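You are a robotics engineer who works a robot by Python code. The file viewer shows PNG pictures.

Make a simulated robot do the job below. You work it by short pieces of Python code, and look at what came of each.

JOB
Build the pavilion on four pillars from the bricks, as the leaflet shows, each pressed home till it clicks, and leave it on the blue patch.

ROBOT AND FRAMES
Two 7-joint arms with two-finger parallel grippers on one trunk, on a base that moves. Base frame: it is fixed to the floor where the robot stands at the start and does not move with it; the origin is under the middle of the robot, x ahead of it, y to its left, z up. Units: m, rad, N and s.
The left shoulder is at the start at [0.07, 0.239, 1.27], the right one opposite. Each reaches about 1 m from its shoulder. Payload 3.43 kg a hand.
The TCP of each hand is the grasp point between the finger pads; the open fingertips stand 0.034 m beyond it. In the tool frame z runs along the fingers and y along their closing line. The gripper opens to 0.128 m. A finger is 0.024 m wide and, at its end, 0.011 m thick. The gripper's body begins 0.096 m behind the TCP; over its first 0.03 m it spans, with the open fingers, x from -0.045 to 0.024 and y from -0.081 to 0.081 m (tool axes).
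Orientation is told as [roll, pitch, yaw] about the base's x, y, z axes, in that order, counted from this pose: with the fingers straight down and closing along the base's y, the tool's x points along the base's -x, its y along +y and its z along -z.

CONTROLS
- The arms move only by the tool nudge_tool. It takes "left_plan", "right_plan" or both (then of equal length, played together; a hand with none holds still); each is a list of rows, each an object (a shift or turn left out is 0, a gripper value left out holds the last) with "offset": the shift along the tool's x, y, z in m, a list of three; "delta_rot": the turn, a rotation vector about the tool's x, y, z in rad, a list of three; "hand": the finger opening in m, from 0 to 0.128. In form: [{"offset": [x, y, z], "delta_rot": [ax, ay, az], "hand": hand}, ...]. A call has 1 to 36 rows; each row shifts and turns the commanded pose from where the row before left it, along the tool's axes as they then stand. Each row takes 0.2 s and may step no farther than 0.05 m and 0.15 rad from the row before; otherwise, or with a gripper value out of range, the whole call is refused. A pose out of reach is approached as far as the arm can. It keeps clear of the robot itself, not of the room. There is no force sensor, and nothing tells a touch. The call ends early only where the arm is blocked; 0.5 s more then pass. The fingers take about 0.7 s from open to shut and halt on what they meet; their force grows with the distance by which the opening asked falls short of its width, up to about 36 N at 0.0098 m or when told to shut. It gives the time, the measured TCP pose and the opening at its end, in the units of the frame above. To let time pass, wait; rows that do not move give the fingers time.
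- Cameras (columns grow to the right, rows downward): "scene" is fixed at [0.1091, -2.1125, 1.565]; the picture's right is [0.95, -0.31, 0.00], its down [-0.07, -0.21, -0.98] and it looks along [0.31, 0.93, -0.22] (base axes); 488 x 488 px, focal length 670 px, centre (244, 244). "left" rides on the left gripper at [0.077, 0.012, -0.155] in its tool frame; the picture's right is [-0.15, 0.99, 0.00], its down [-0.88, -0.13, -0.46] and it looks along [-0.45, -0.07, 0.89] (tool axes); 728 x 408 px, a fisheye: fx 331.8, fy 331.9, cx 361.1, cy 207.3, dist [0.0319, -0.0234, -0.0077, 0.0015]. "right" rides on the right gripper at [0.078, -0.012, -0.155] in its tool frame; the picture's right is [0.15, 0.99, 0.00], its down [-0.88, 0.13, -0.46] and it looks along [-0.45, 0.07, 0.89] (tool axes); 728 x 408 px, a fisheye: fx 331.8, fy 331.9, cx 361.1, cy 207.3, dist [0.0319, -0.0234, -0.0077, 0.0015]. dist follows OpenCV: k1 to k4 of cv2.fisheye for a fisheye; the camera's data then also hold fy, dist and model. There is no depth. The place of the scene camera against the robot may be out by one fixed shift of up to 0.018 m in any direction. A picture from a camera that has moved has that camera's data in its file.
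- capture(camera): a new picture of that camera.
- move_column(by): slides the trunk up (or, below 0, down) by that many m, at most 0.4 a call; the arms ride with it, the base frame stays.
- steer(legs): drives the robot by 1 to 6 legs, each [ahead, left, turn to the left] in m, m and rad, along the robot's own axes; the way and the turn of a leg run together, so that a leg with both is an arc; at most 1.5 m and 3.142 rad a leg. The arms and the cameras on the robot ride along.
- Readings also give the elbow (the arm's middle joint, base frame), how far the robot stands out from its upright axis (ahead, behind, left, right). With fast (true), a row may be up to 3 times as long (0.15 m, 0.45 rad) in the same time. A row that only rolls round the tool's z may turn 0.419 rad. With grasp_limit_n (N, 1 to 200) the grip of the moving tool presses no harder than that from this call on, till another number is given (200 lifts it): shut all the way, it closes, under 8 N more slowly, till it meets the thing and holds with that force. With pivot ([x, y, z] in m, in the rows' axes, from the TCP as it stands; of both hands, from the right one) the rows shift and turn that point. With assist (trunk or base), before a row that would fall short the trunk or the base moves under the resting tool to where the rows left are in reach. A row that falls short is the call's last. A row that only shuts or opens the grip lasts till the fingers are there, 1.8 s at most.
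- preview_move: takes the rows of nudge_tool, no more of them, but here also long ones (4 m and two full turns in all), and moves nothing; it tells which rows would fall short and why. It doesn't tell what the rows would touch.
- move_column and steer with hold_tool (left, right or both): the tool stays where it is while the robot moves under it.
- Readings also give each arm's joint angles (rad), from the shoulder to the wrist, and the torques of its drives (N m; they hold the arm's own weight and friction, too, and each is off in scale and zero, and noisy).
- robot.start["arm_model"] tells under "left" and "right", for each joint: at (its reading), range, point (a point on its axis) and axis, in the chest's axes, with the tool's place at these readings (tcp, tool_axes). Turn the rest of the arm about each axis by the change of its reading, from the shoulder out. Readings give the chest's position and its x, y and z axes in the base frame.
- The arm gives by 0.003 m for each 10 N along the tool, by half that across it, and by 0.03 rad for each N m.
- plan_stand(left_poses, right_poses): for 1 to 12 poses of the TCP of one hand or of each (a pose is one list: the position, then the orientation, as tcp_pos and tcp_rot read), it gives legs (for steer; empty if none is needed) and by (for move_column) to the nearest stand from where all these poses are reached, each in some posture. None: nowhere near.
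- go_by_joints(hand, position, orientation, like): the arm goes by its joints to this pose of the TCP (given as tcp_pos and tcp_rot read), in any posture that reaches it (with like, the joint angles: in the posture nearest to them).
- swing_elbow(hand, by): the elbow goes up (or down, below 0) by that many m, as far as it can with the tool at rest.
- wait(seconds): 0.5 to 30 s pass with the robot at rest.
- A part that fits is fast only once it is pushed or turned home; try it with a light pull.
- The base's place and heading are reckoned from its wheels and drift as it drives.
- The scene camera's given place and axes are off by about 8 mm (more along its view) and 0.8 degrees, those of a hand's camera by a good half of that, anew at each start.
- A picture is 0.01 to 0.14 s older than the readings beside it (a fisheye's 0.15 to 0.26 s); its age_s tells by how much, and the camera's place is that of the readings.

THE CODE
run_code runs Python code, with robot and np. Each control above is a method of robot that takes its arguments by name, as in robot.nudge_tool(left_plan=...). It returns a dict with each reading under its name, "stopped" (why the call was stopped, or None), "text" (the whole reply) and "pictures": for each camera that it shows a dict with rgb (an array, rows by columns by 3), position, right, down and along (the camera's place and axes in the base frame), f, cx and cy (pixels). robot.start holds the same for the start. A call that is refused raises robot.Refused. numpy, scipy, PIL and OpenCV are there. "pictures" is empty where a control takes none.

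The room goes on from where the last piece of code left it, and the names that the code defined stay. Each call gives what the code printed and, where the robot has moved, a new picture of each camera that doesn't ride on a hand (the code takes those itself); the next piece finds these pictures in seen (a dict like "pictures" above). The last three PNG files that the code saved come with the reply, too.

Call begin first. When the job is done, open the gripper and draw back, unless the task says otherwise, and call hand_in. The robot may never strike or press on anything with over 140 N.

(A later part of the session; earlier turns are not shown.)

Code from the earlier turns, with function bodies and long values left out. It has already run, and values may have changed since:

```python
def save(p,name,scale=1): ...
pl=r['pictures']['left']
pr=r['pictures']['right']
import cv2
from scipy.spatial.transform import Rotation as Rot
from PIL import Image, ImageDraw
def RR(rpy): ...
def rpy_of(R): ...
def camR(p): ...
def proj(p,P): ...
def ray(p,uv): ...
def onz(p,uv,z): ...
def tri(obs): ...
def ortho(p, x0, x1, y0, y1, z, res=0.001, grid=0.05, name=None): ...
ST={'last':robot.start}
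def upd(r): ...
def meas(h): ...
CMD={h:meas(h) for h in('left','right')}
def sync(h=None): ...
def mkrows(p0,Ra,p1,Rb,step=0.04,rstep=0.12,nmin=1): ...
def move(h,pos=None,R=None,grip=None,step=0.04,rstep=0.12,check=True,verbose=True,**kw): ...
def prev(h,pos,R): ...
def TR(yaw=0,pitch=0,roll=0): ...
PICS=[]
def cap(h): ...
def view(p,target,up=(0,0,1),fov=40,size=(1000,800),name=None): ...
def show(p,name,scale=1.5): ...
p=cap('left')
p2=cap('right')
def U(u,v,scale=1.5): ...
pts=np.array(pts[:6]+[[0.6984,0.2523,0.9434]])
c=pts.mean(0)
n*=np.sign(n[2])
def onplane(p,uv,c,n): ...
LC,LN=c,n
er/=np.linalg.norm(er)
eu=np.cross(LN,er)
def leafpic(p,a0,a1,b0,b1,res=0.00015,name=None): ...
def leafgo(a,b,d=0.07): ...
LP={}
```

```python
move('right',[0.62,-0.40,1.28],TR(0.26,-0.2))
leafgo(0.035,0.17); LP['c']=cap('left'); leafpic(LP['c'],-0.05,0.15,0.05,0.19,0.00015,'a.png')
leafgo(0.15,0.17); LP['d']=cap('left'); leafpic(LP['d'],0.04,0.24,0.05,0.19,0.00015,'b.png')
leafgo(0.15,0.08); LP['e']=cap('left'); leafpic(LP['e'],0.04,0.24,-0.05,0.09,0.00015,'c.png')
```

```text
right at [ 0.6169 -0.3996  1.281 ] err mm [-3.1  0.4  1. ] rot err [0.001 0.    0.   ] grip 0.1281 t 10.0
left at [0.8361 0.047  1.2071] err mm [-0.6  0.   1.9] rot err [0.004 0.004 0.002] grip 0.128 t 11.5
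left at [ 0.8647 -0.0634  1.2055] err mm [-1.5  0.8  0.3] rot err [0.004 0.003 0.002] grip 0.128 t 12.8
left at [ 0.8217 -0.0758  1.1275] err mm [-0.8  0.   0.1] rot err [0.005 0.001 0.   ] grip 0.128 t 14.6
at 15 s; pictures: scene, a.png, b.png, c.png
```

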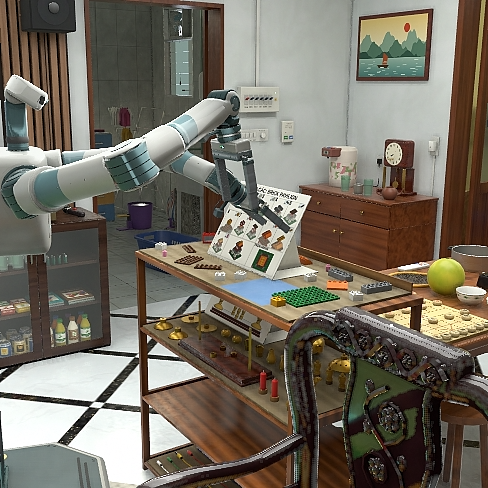

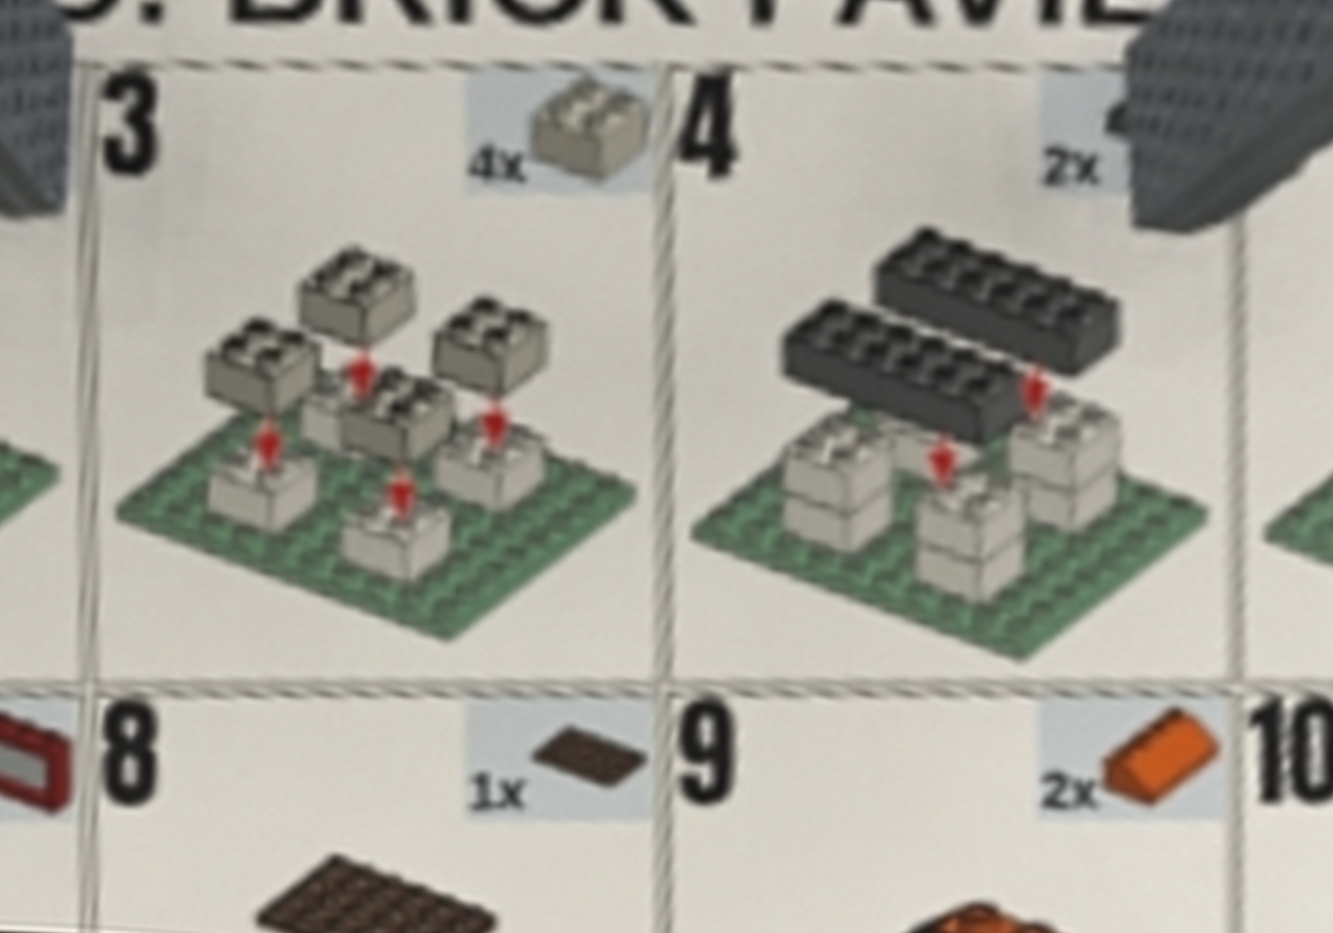

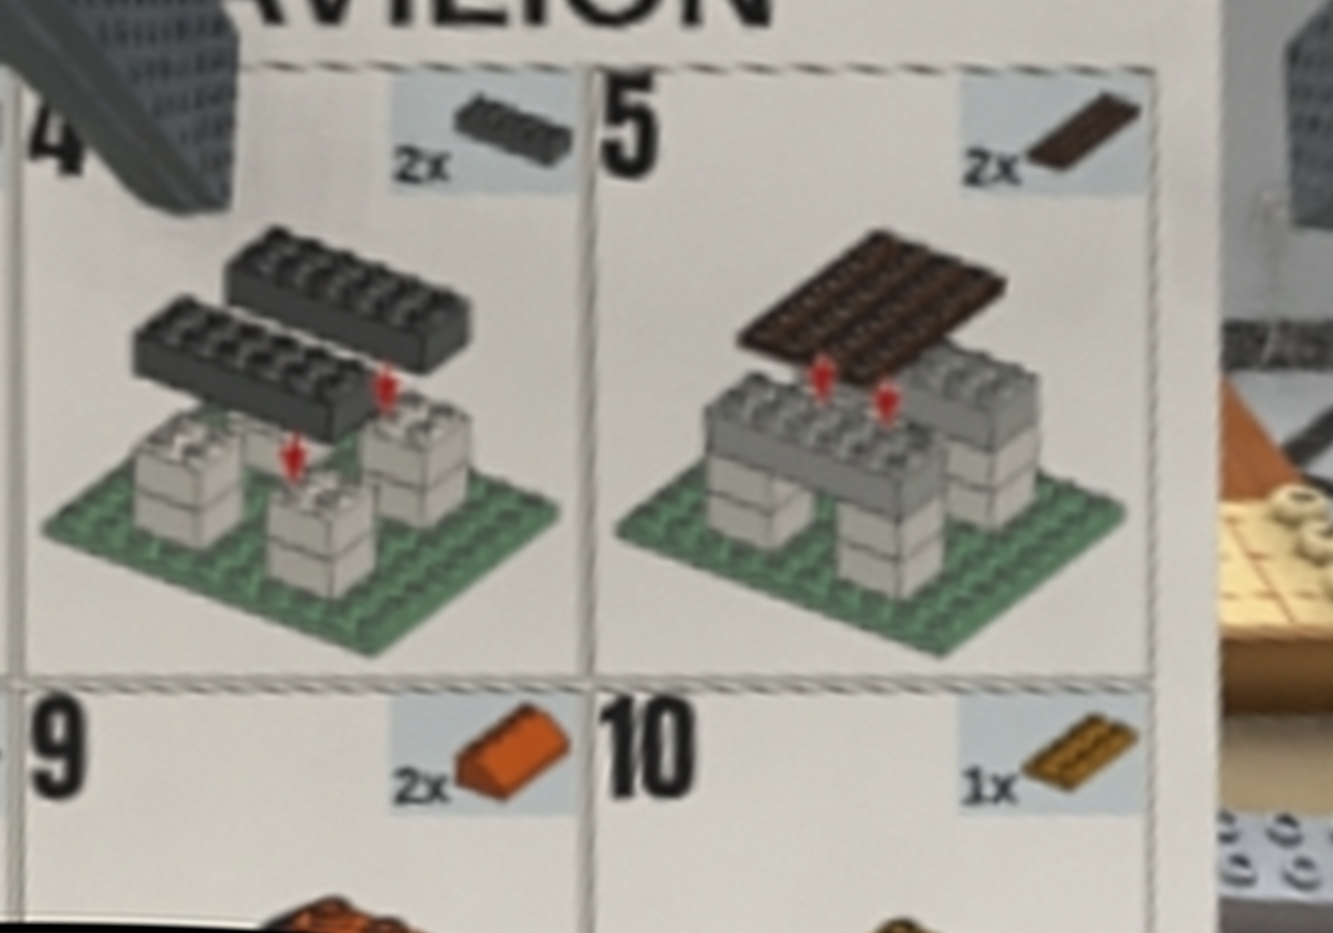

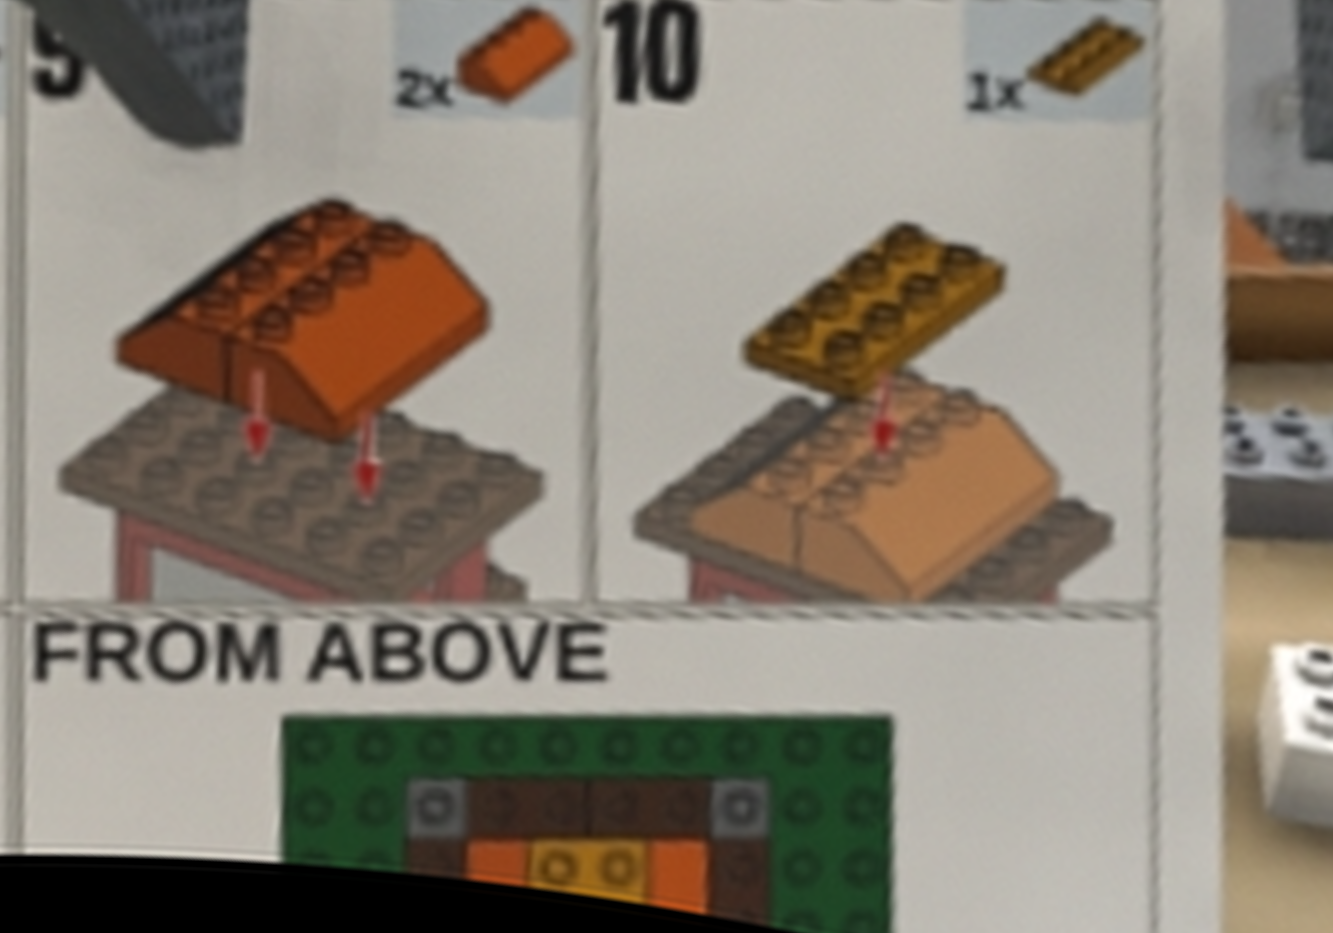

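```python
leafgo(0.145,0.0); LP['f']=cap('left'); leafpic(LP['f'],0.06,0.23,-0.11,0.01,0.00012,'a.png')
leafgo(0.0,0.07); LP['g']=cap('left'); leafpic(LP['g'],-0.07,0.10,-0.03,0.09,0.00012,'b.png')
leafgo(-0.03,0.0); LP['h']=cap('left'); leafpic(LP['h'],-0.11,0.06,-0.11,0.01,0.00012,'c.png')
```

```text
left at [ 0.782  -0.0811  1.0587] err mm [-0.3  0.2  0.4] rot err [ 0.005 -0.003  0.   ] grip 0.128 t 15.8
left at [0.7791 0.0676 1.1208] err mm [ 0.1 -0.3  2. ] rot err [ 0.004 -0.    -0.003] grip 0.128 t 17.4
left at [0.7362 0.0869 1.0595] err mm [-1.1 -0.9  1.2] rot err [ 0.005 -0.001  0.001] grip 0.128 t 18.4
at 18 s; pictures: scene, a.png, b.png, c.png
```

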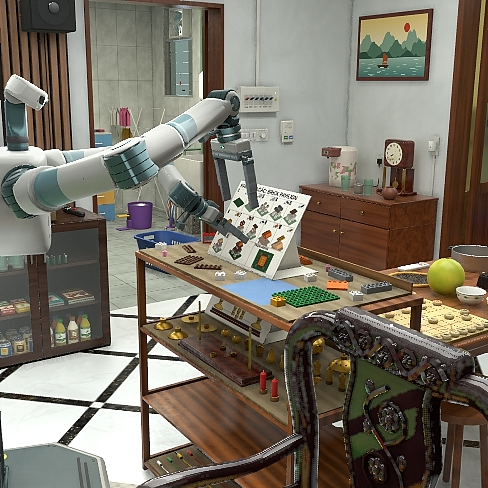

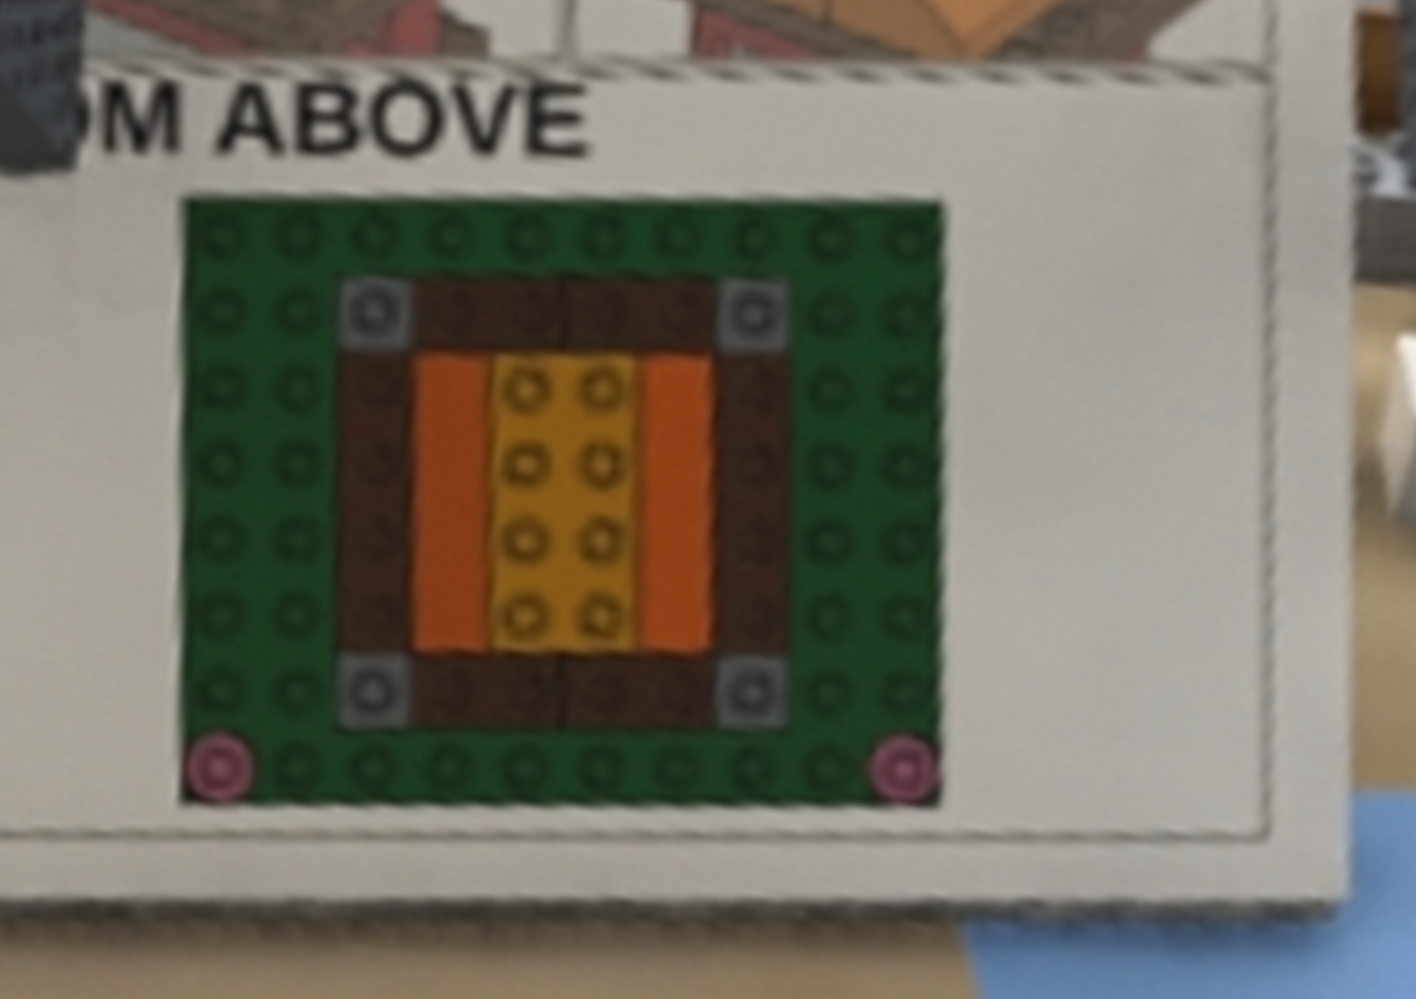

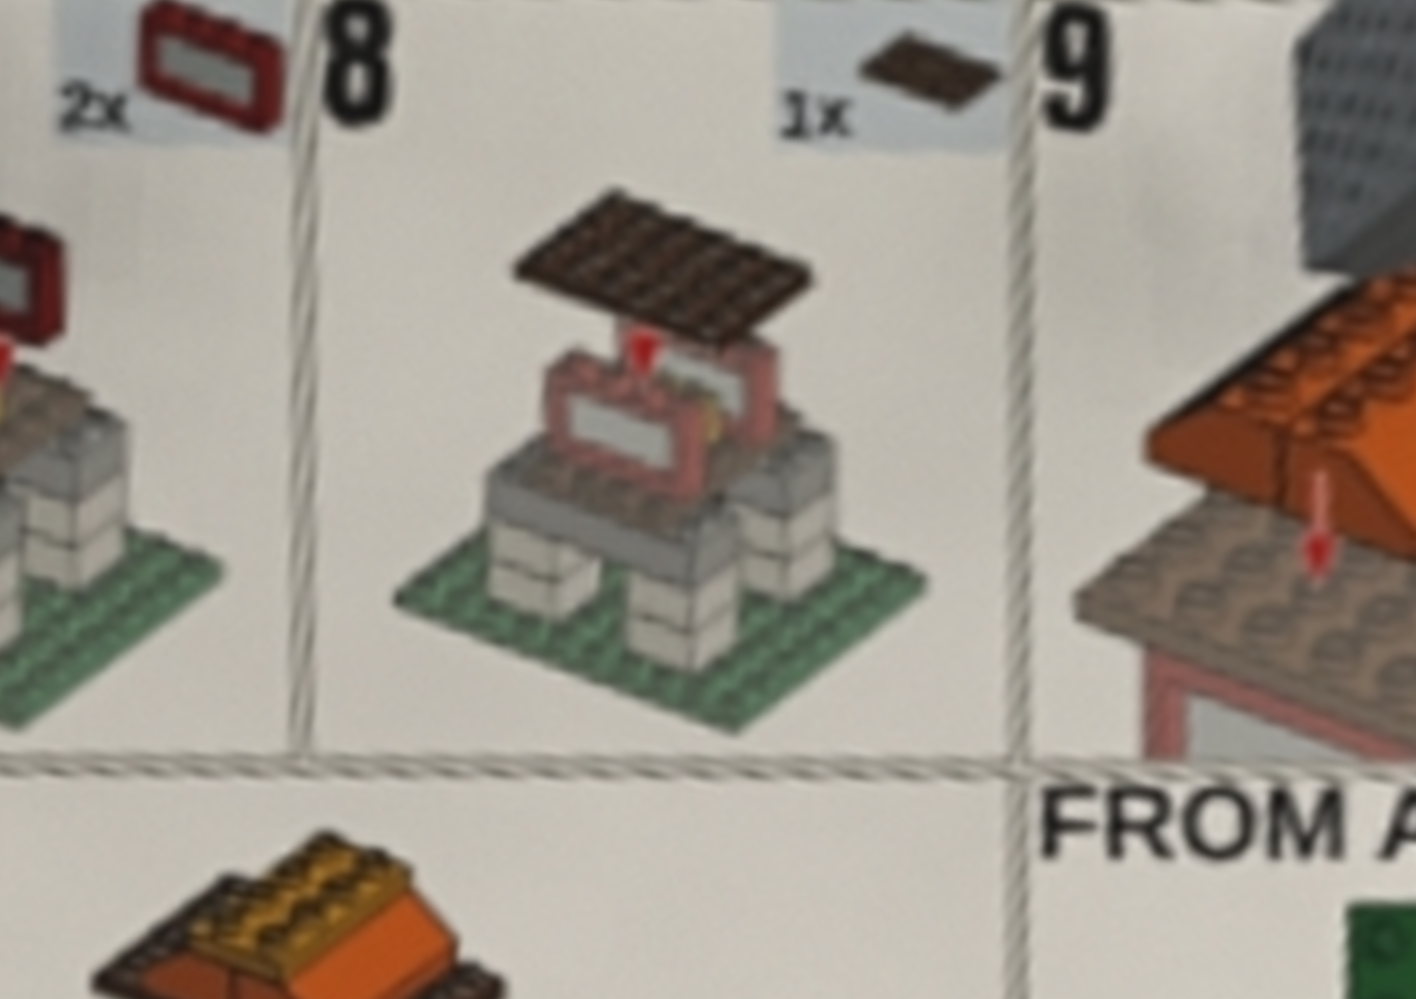

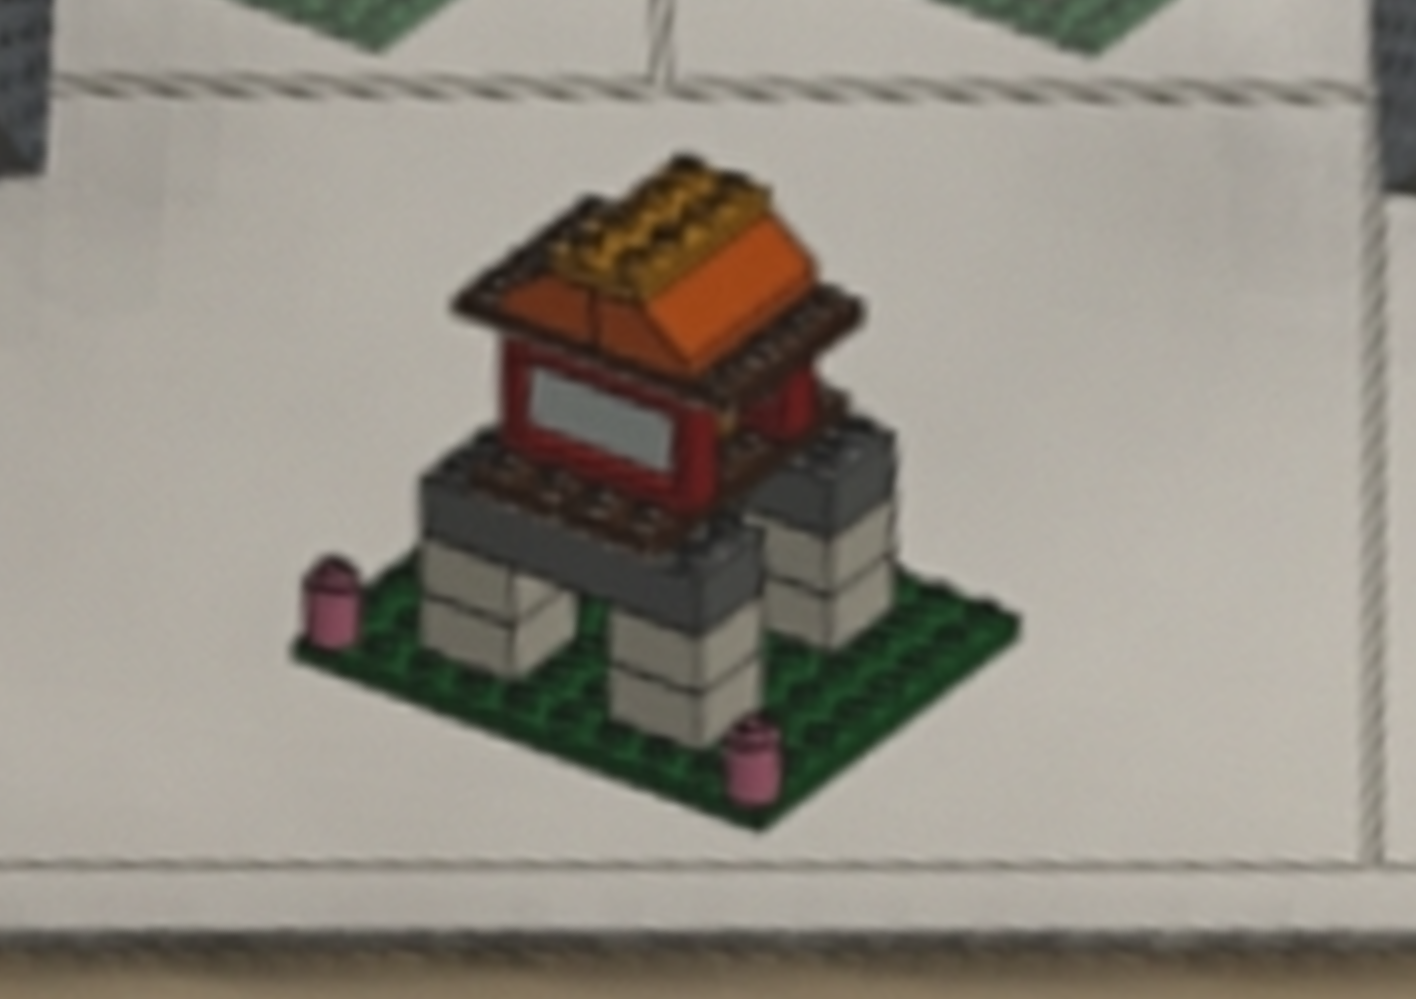

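```python
move('left',[0.60,0.15,1.22],TR(0.26,-0.6))
move('left',[0.80,0.36,1.33],TR(0.26,-0.3))
p=cap('left'); show(p,'l.png')
ortho(pr,-0.2,1.2,-1.2,0.9,0.0,res=0.002,grid=0.1,name='a.png')
ortho(pl,-0.2,1.2,-1.2,0.9,0.0,res=0.002,grid=0.1,name='b.png')
print(ST['last']['text'])
```

```text
left at [0.6004 0.151  1.2224] err mm [0.4 1.  2.4] rot err [ 0.    -0.001 -0.005] grip 0.128 t 20.4
left at [0.8    0.358  1.3312] err mm [ 0.  -2.   1.2] rot err [ 0.     0.    -0.004] grip 0.128 t 22.5
t: 22.5
left_tcp_pos: [0.8, 0.358, 1.3312]
left_tcp_rot: [0.0, -0.3, 0.256]
left_grip_width: 0.128
left_joint angles: [1.995, 0.518, -1.595, 0.859, -1.581, 1.702, -2.564]
left_joint torques: [24.59, -4.73, 7.6, -1.68, -0.16, -0.29, -0.02]
left_elbow: [0.4252, 0.4248, 1.4307]
right_tcp_pos: [0.6159, -0.4014, 1.2808]
right_tcp_rot: [0.001, -0.2, 0.26]
right_grip_width: 0.1281
right_joint angles: [2.033, 1.0, -1.578, 1.625, -1.374, 1.747, -2.749]
right_joint torques: [17.35, -7.94, 9.52, -1.01, 0.15, -0.04, 0.0]
right_elbow: [0.3039, -0.5832, 1.389]
left joints allow a turn about the tool's z of: [0.349, -5.585]
trunk travel left (down, up): [-0.75, 0.19]
robot x, y, heading: [0.0012, -0.0018, -0.004]
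stands out: [0.838, 0.299, 0.49, 0.656]
chest position: [0.007, 0.0005, 1.2713]
chest axes: [[1.0, 0.0001, -0.0045], [-0.0001, 1.0, 0.0007], [0.0045, -0.0007, 1.0]]
at 23 s; pictures: scene, l.png, a.png, b.png
```

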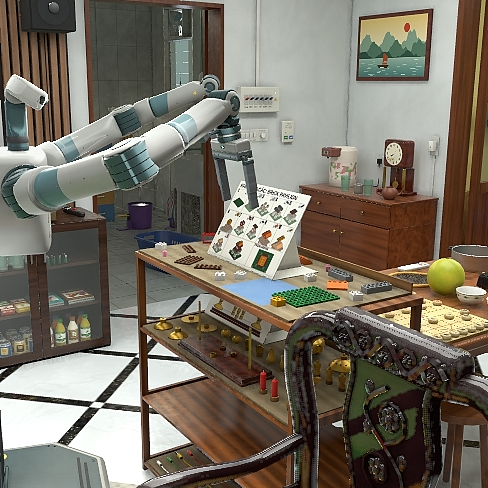

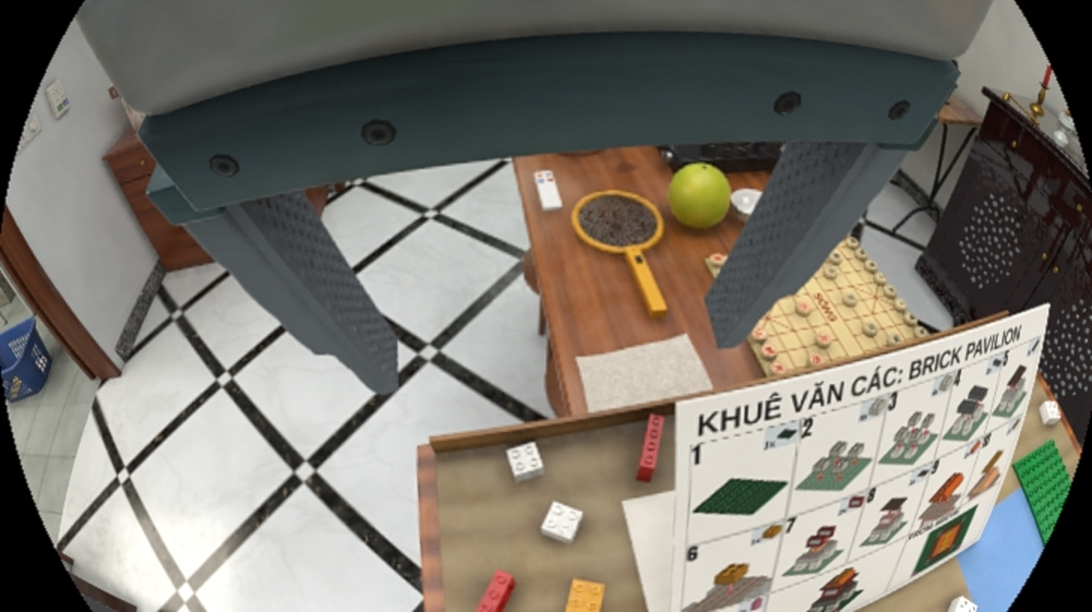

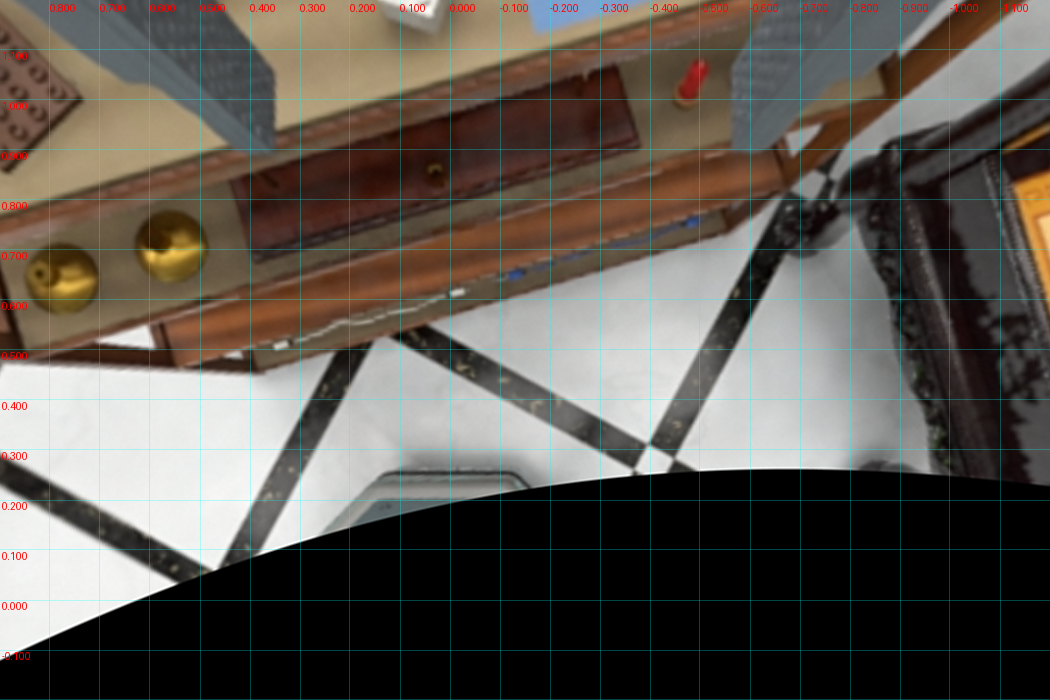

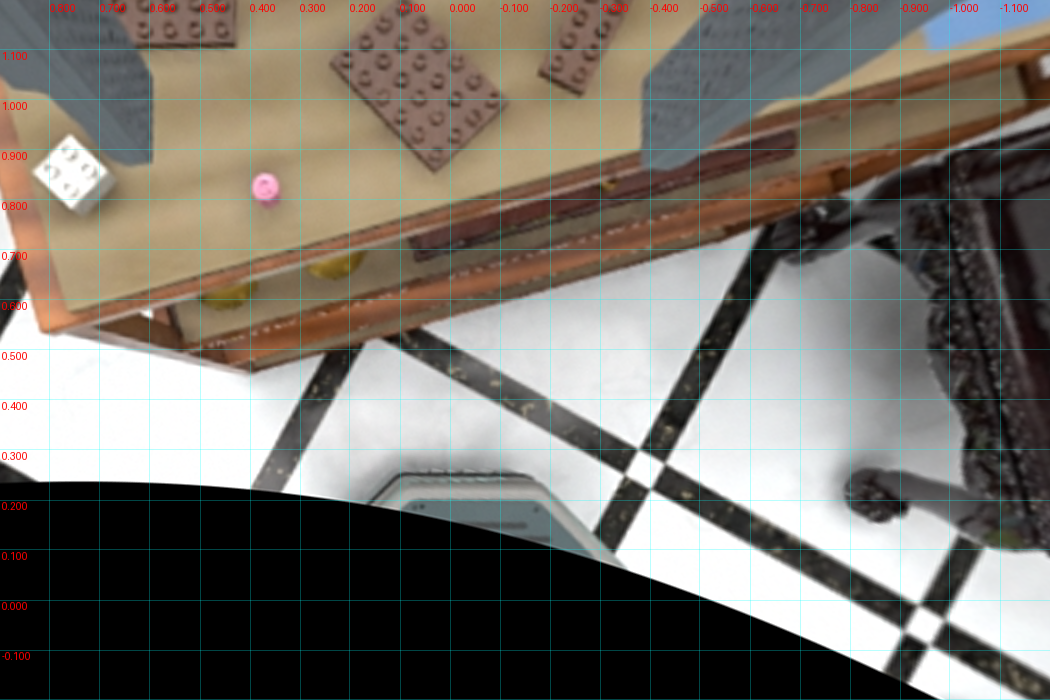

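```python
move('left',[0.58,0.30,1.32],TR(0.26,0))
move('right',[0.55,-0.25,1.32],TR(0.0,0))
r=upd(robot.steer(legs=[[0,0,0.276],[0.16,-0.22,0]])); print(r['text'])
```

```text
left at [0.5795 0.3001 1.3205] err mm [-0.5  0.1  0.5] rot err [ 0.004  0.002 -0.   ] grip 0.128 t 25.0
right at [ 0.548  -0.2497  1.3204] err mm [-2.   0.3  0.4] rot err [-0.001 -0.001  0.003] grip 0.1281 t 27.4
t: 31.1
left_tcp_pos: [0.6837, 0.2839, 1.3203]
left_tcp_rot: [-0.001, 0.0, 0.544]
left_grip_width: 0.128
left_joint angles: [2.222, 0.784, -1.777, 1.6, -1.107, 1.813, -2.053]
left_joint torques: [18.12, -8.52, 9.36, -3.91, 0.0, -0.09, -0.1]
left_elbow: [0.3887, 0.4256, 1.4629]
right_tcp_pos: [0.8076, -0.2537, 1.3212]
right_tcp_rot: [-0.002, 0.001, 0.284]
right_grip_width: 0.1281
right_joint angles: [2.18, 0.752, -1.66, 1.721, -1.079, 1.822, -2.131]
right_joint torques: [17.25, -6.92, 8.74, -2.96, 0.05, 0.09, -0.04]
right_elbow: [0.6881, -0.5593, 1.4589]
trunk travel left (down, up): [-0.751, 0.189]
robot x, y, heading: [0.2147, -0.1637, 0.286]
stands out: [0.634, 0.299, 0.6, 0.583]
chest position: [0.2172, -0.165, 1.2712]
chest axes: [[0.9605, 0.2784, -0.0036], [-0.2784, 0.9605, -0.0004], [0.0034, 0.0014, 1.0]]
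at 31 s; pictures: scene
```

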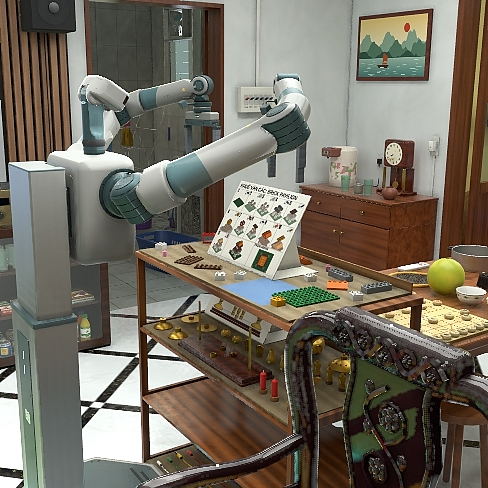

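```python
WO=np.array([0.2147,-0.1637,0]); WR=Rot.from_euler('z',0.274).as_matrix()
def meas(h):
    r=ST['last']; return WR.T@(np.array(r[h+'_tcp_pos'])-WO),WR.T@RR(r[h+'_tcp_rot'])
def toW(p):
    p=dict(p); p['position']=WR.T@(p['position']-WO)
    for k in('right','down','along'): p[k]=WR.T@p[k]
    return p
def cap(h):
    r=robot.capture(camera=h); p=toW(r['pictures'][h]); p['hand']=h
    if h!='scene': p['tcp']=meas(h); p['q']=ST['last'][h+'_joint angles']; p['grip']=ST['last'][h+'_grip_width']
    PICS.append(p); return p
sync(); print(CMD)
print(robot.capture(camera='left').keys())
move('left',[0.82,0.27,1.31],TR(0,0.1))
pa=cap('left'); show(pa,'l.png')
move('right',[0.72,-0.30,1.20],TR(0,0.0))
pb=cap('right'); show(pb,'r.png')
ortho(pb,0.33,0.95,-0.56,0.1,0.945,res=0.0006,name='b.png')
```

```text
{'left': (array([0.5726, 0.304 , 1.3203]), array([[-0.9638, -0.2667,  0.0003],
       [-0.2667,  0.9638, -0.001 ],
       [ 0.    , -0.001 , -1.    ]])), 'right': (array([ 0.5464, -0.2471,  1.3212]), array([[-0.9999, -0.01  , -0.001 ],
       [-0.01  ,  0.9999, -0.002 ],
       [ 0.001 , -0.002 , -1.    ]]))}
dict_keys(['stopped', 'text', 'taken', 'pictures'])
left at [0.7675 0.2766 1.3137] err mm [-52.5   6.6   3.7] rot err [ 0.005 -0.023  0.064] grip 0.128 t 33.5
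right at [ 0.7206 -0.3011  1.2016] err mm [ 0.6 -1.1  1.6] rot err [ 0.005 -0.002  0.   ] grip 0.1281 t 35.9
at 36 s; pictures: scene, l.png, r.png, b.png
```

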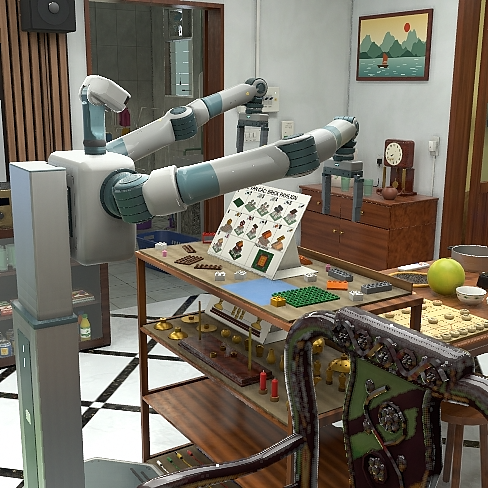

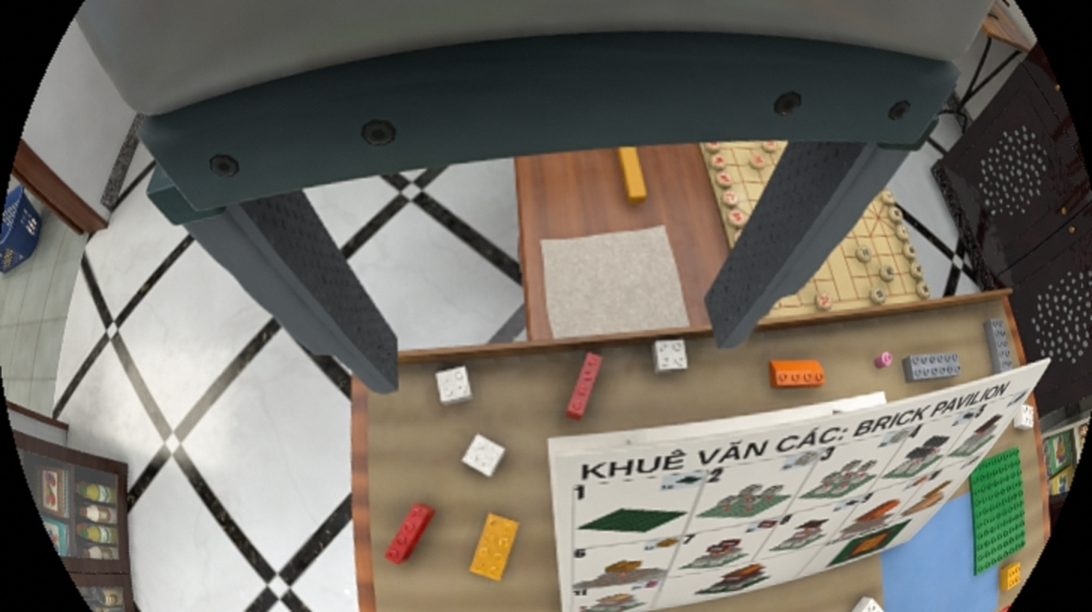

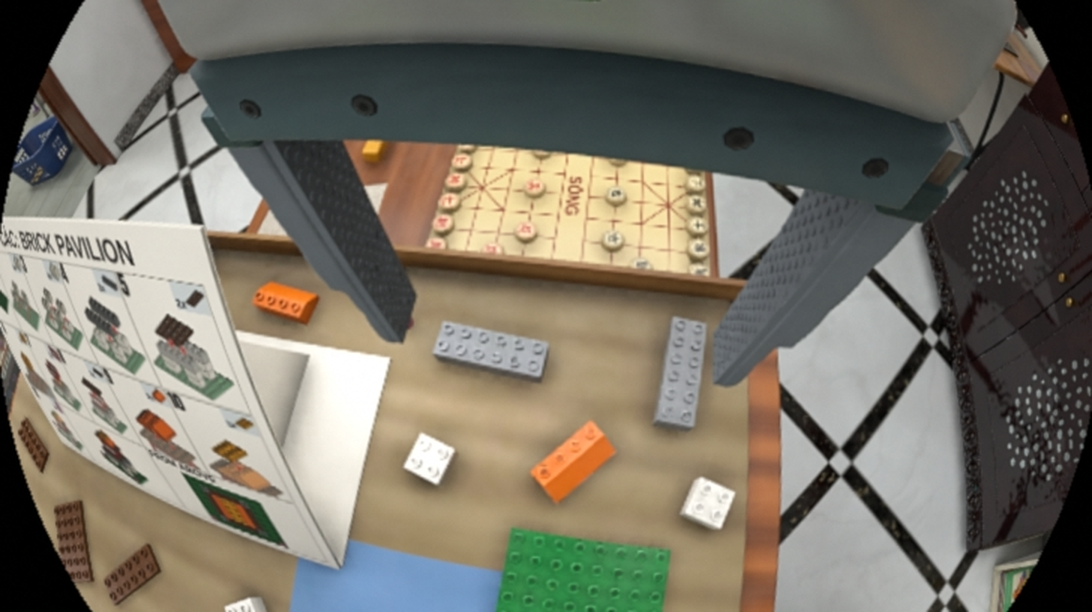

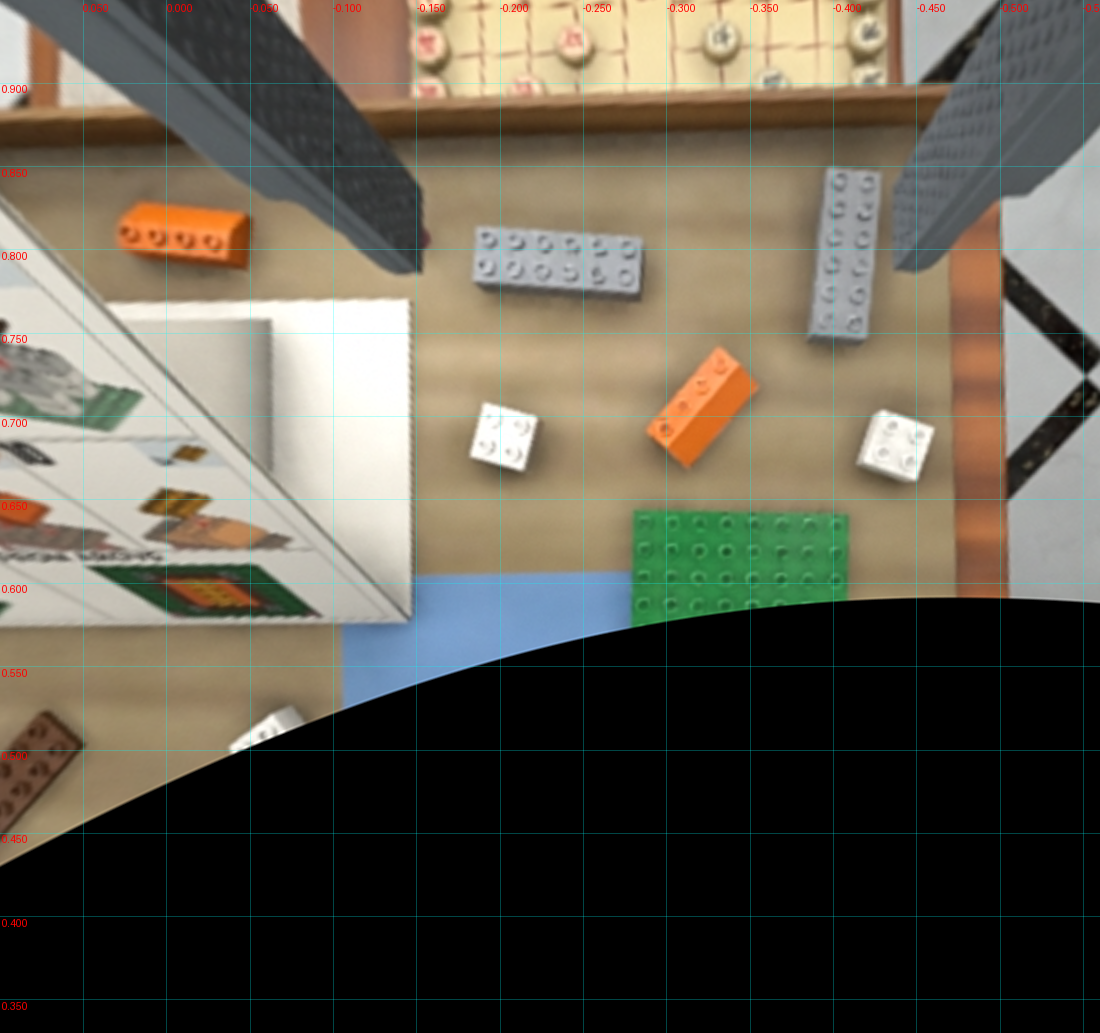

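```python
import os; print(os.cpu_count())
sync('left')
def move(h,pos=None,R=None,grip=None,step=0.04,rstep=0.12,verbose=True,tol=0.008,**kw):
    p0,Ra=CMD[h]
    p1=p0 if pos is None else np.array(pos,float); Rb=Ra if R is None else R
    rows=mkrows(p0,Ra,p1,Rb,step,rstep)
    if grip is not None: rows[0]['hand']=float(grip)
    for i in range(0,len(rows),36):
        r=upd(robot.nudge_tool(**{h+'_plan':rows[i:i+36]},**kw))
        if r['stopped']: break
    CMD[h]=(p1,Rb)
    pm,Rm=meas(h); e=pm-p1; er=Rot.from_matrix(Rm@Rb.T).as_rotvec()
    if verbose: print(h,'at',pm,'err mm',np.round(e*1000,1),'rot err',np.round(er,3),'grip',r[h+'_grip_width'],'t',r['t'])
    if r['stopped'] or np.linalg.norm(e)>tol:
        print('STOPPED/SHORT',r['stopped']); print(r['text']); sync(h); raise RuntimeError('stopped')
    return r
move('left',[0.50,0.30,1.25],TR(0,0))
pc=cap('left'); ortho(pc,0.33,0.75,-0.15,0.55,0.945,res=0.0006,name='a.png')
move('right',[0.58,-0.345,1.01],TR(0,0.0))
pb=cap('right'); show(pb,'r.png',2)
ortho(pb,0.40,0.68,-0.48,-0.2,0.945,res=0.00025,grid=0.05,name='b.png')
print(ST['last']['text'])
```

```text
2
left at [0.4955 0.2996 1.2465] err mm [-4.5 -0.4 -3.5] rot err [-0.003 -0.001 -0.001] grip 0.128 t 38.7
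right at [ 0.5806 -0.346   1.0101] err mm [ 0.6 -1.   0.1] rot err [ 0.005 -0.002  0.   ] grip 0.1281 t 41.5
t: 41.5
left_tcp_pos: [0.6102, 0.2586, 1.2469]
left_tcp_rot: [-0.003, -0.001, 0.273]
left_grip_width: 0.128
left_joint angles: [2.142, 0.951, -1.707, 1.981, -1.138, 1.735, -2.107]
left_joint torques: [15.88, -7.84, 9.69, -4.4, 0.06, 0.03, -0.05]
left_elbow: [0.3461, 0.4656, 1.4139]
right_tcp_pos: [0.8673, -0.3397, 1.0101]
right_tcp_rot: [0.005, -0.002, 0.274]
right_grip_width: 0.1281
right_joint angles: [1.745, 0.979, -1.873, 1.852, -1.52, 1.386, -2.281]
right_joint torques: [17.44, -1.54, 10.09, 0.52, 0.15, 0.15, 0.04]
right_elbow: [0.6919, -0.6297, 1.3067]
right joints allow a turn about the tool's z of: [5.236, -0.698]
trunk travel left (down, up): [-0.751, 0.189]
robot x, y, heading: [0.2147, -0.1637, 0.286]
stands out: [0.635, 0.299, 0.645, 0.659]
chest position: [0.2169, -0.1642, 1.269]
chest axes: [[0.9605, 0.2783, -0.0038], [-0.2783, 0.9605, 0.0001], [0.0036, 0.001, 1.0]]
at 42 s; pictures: scene, a.png, r.png, b.png
```

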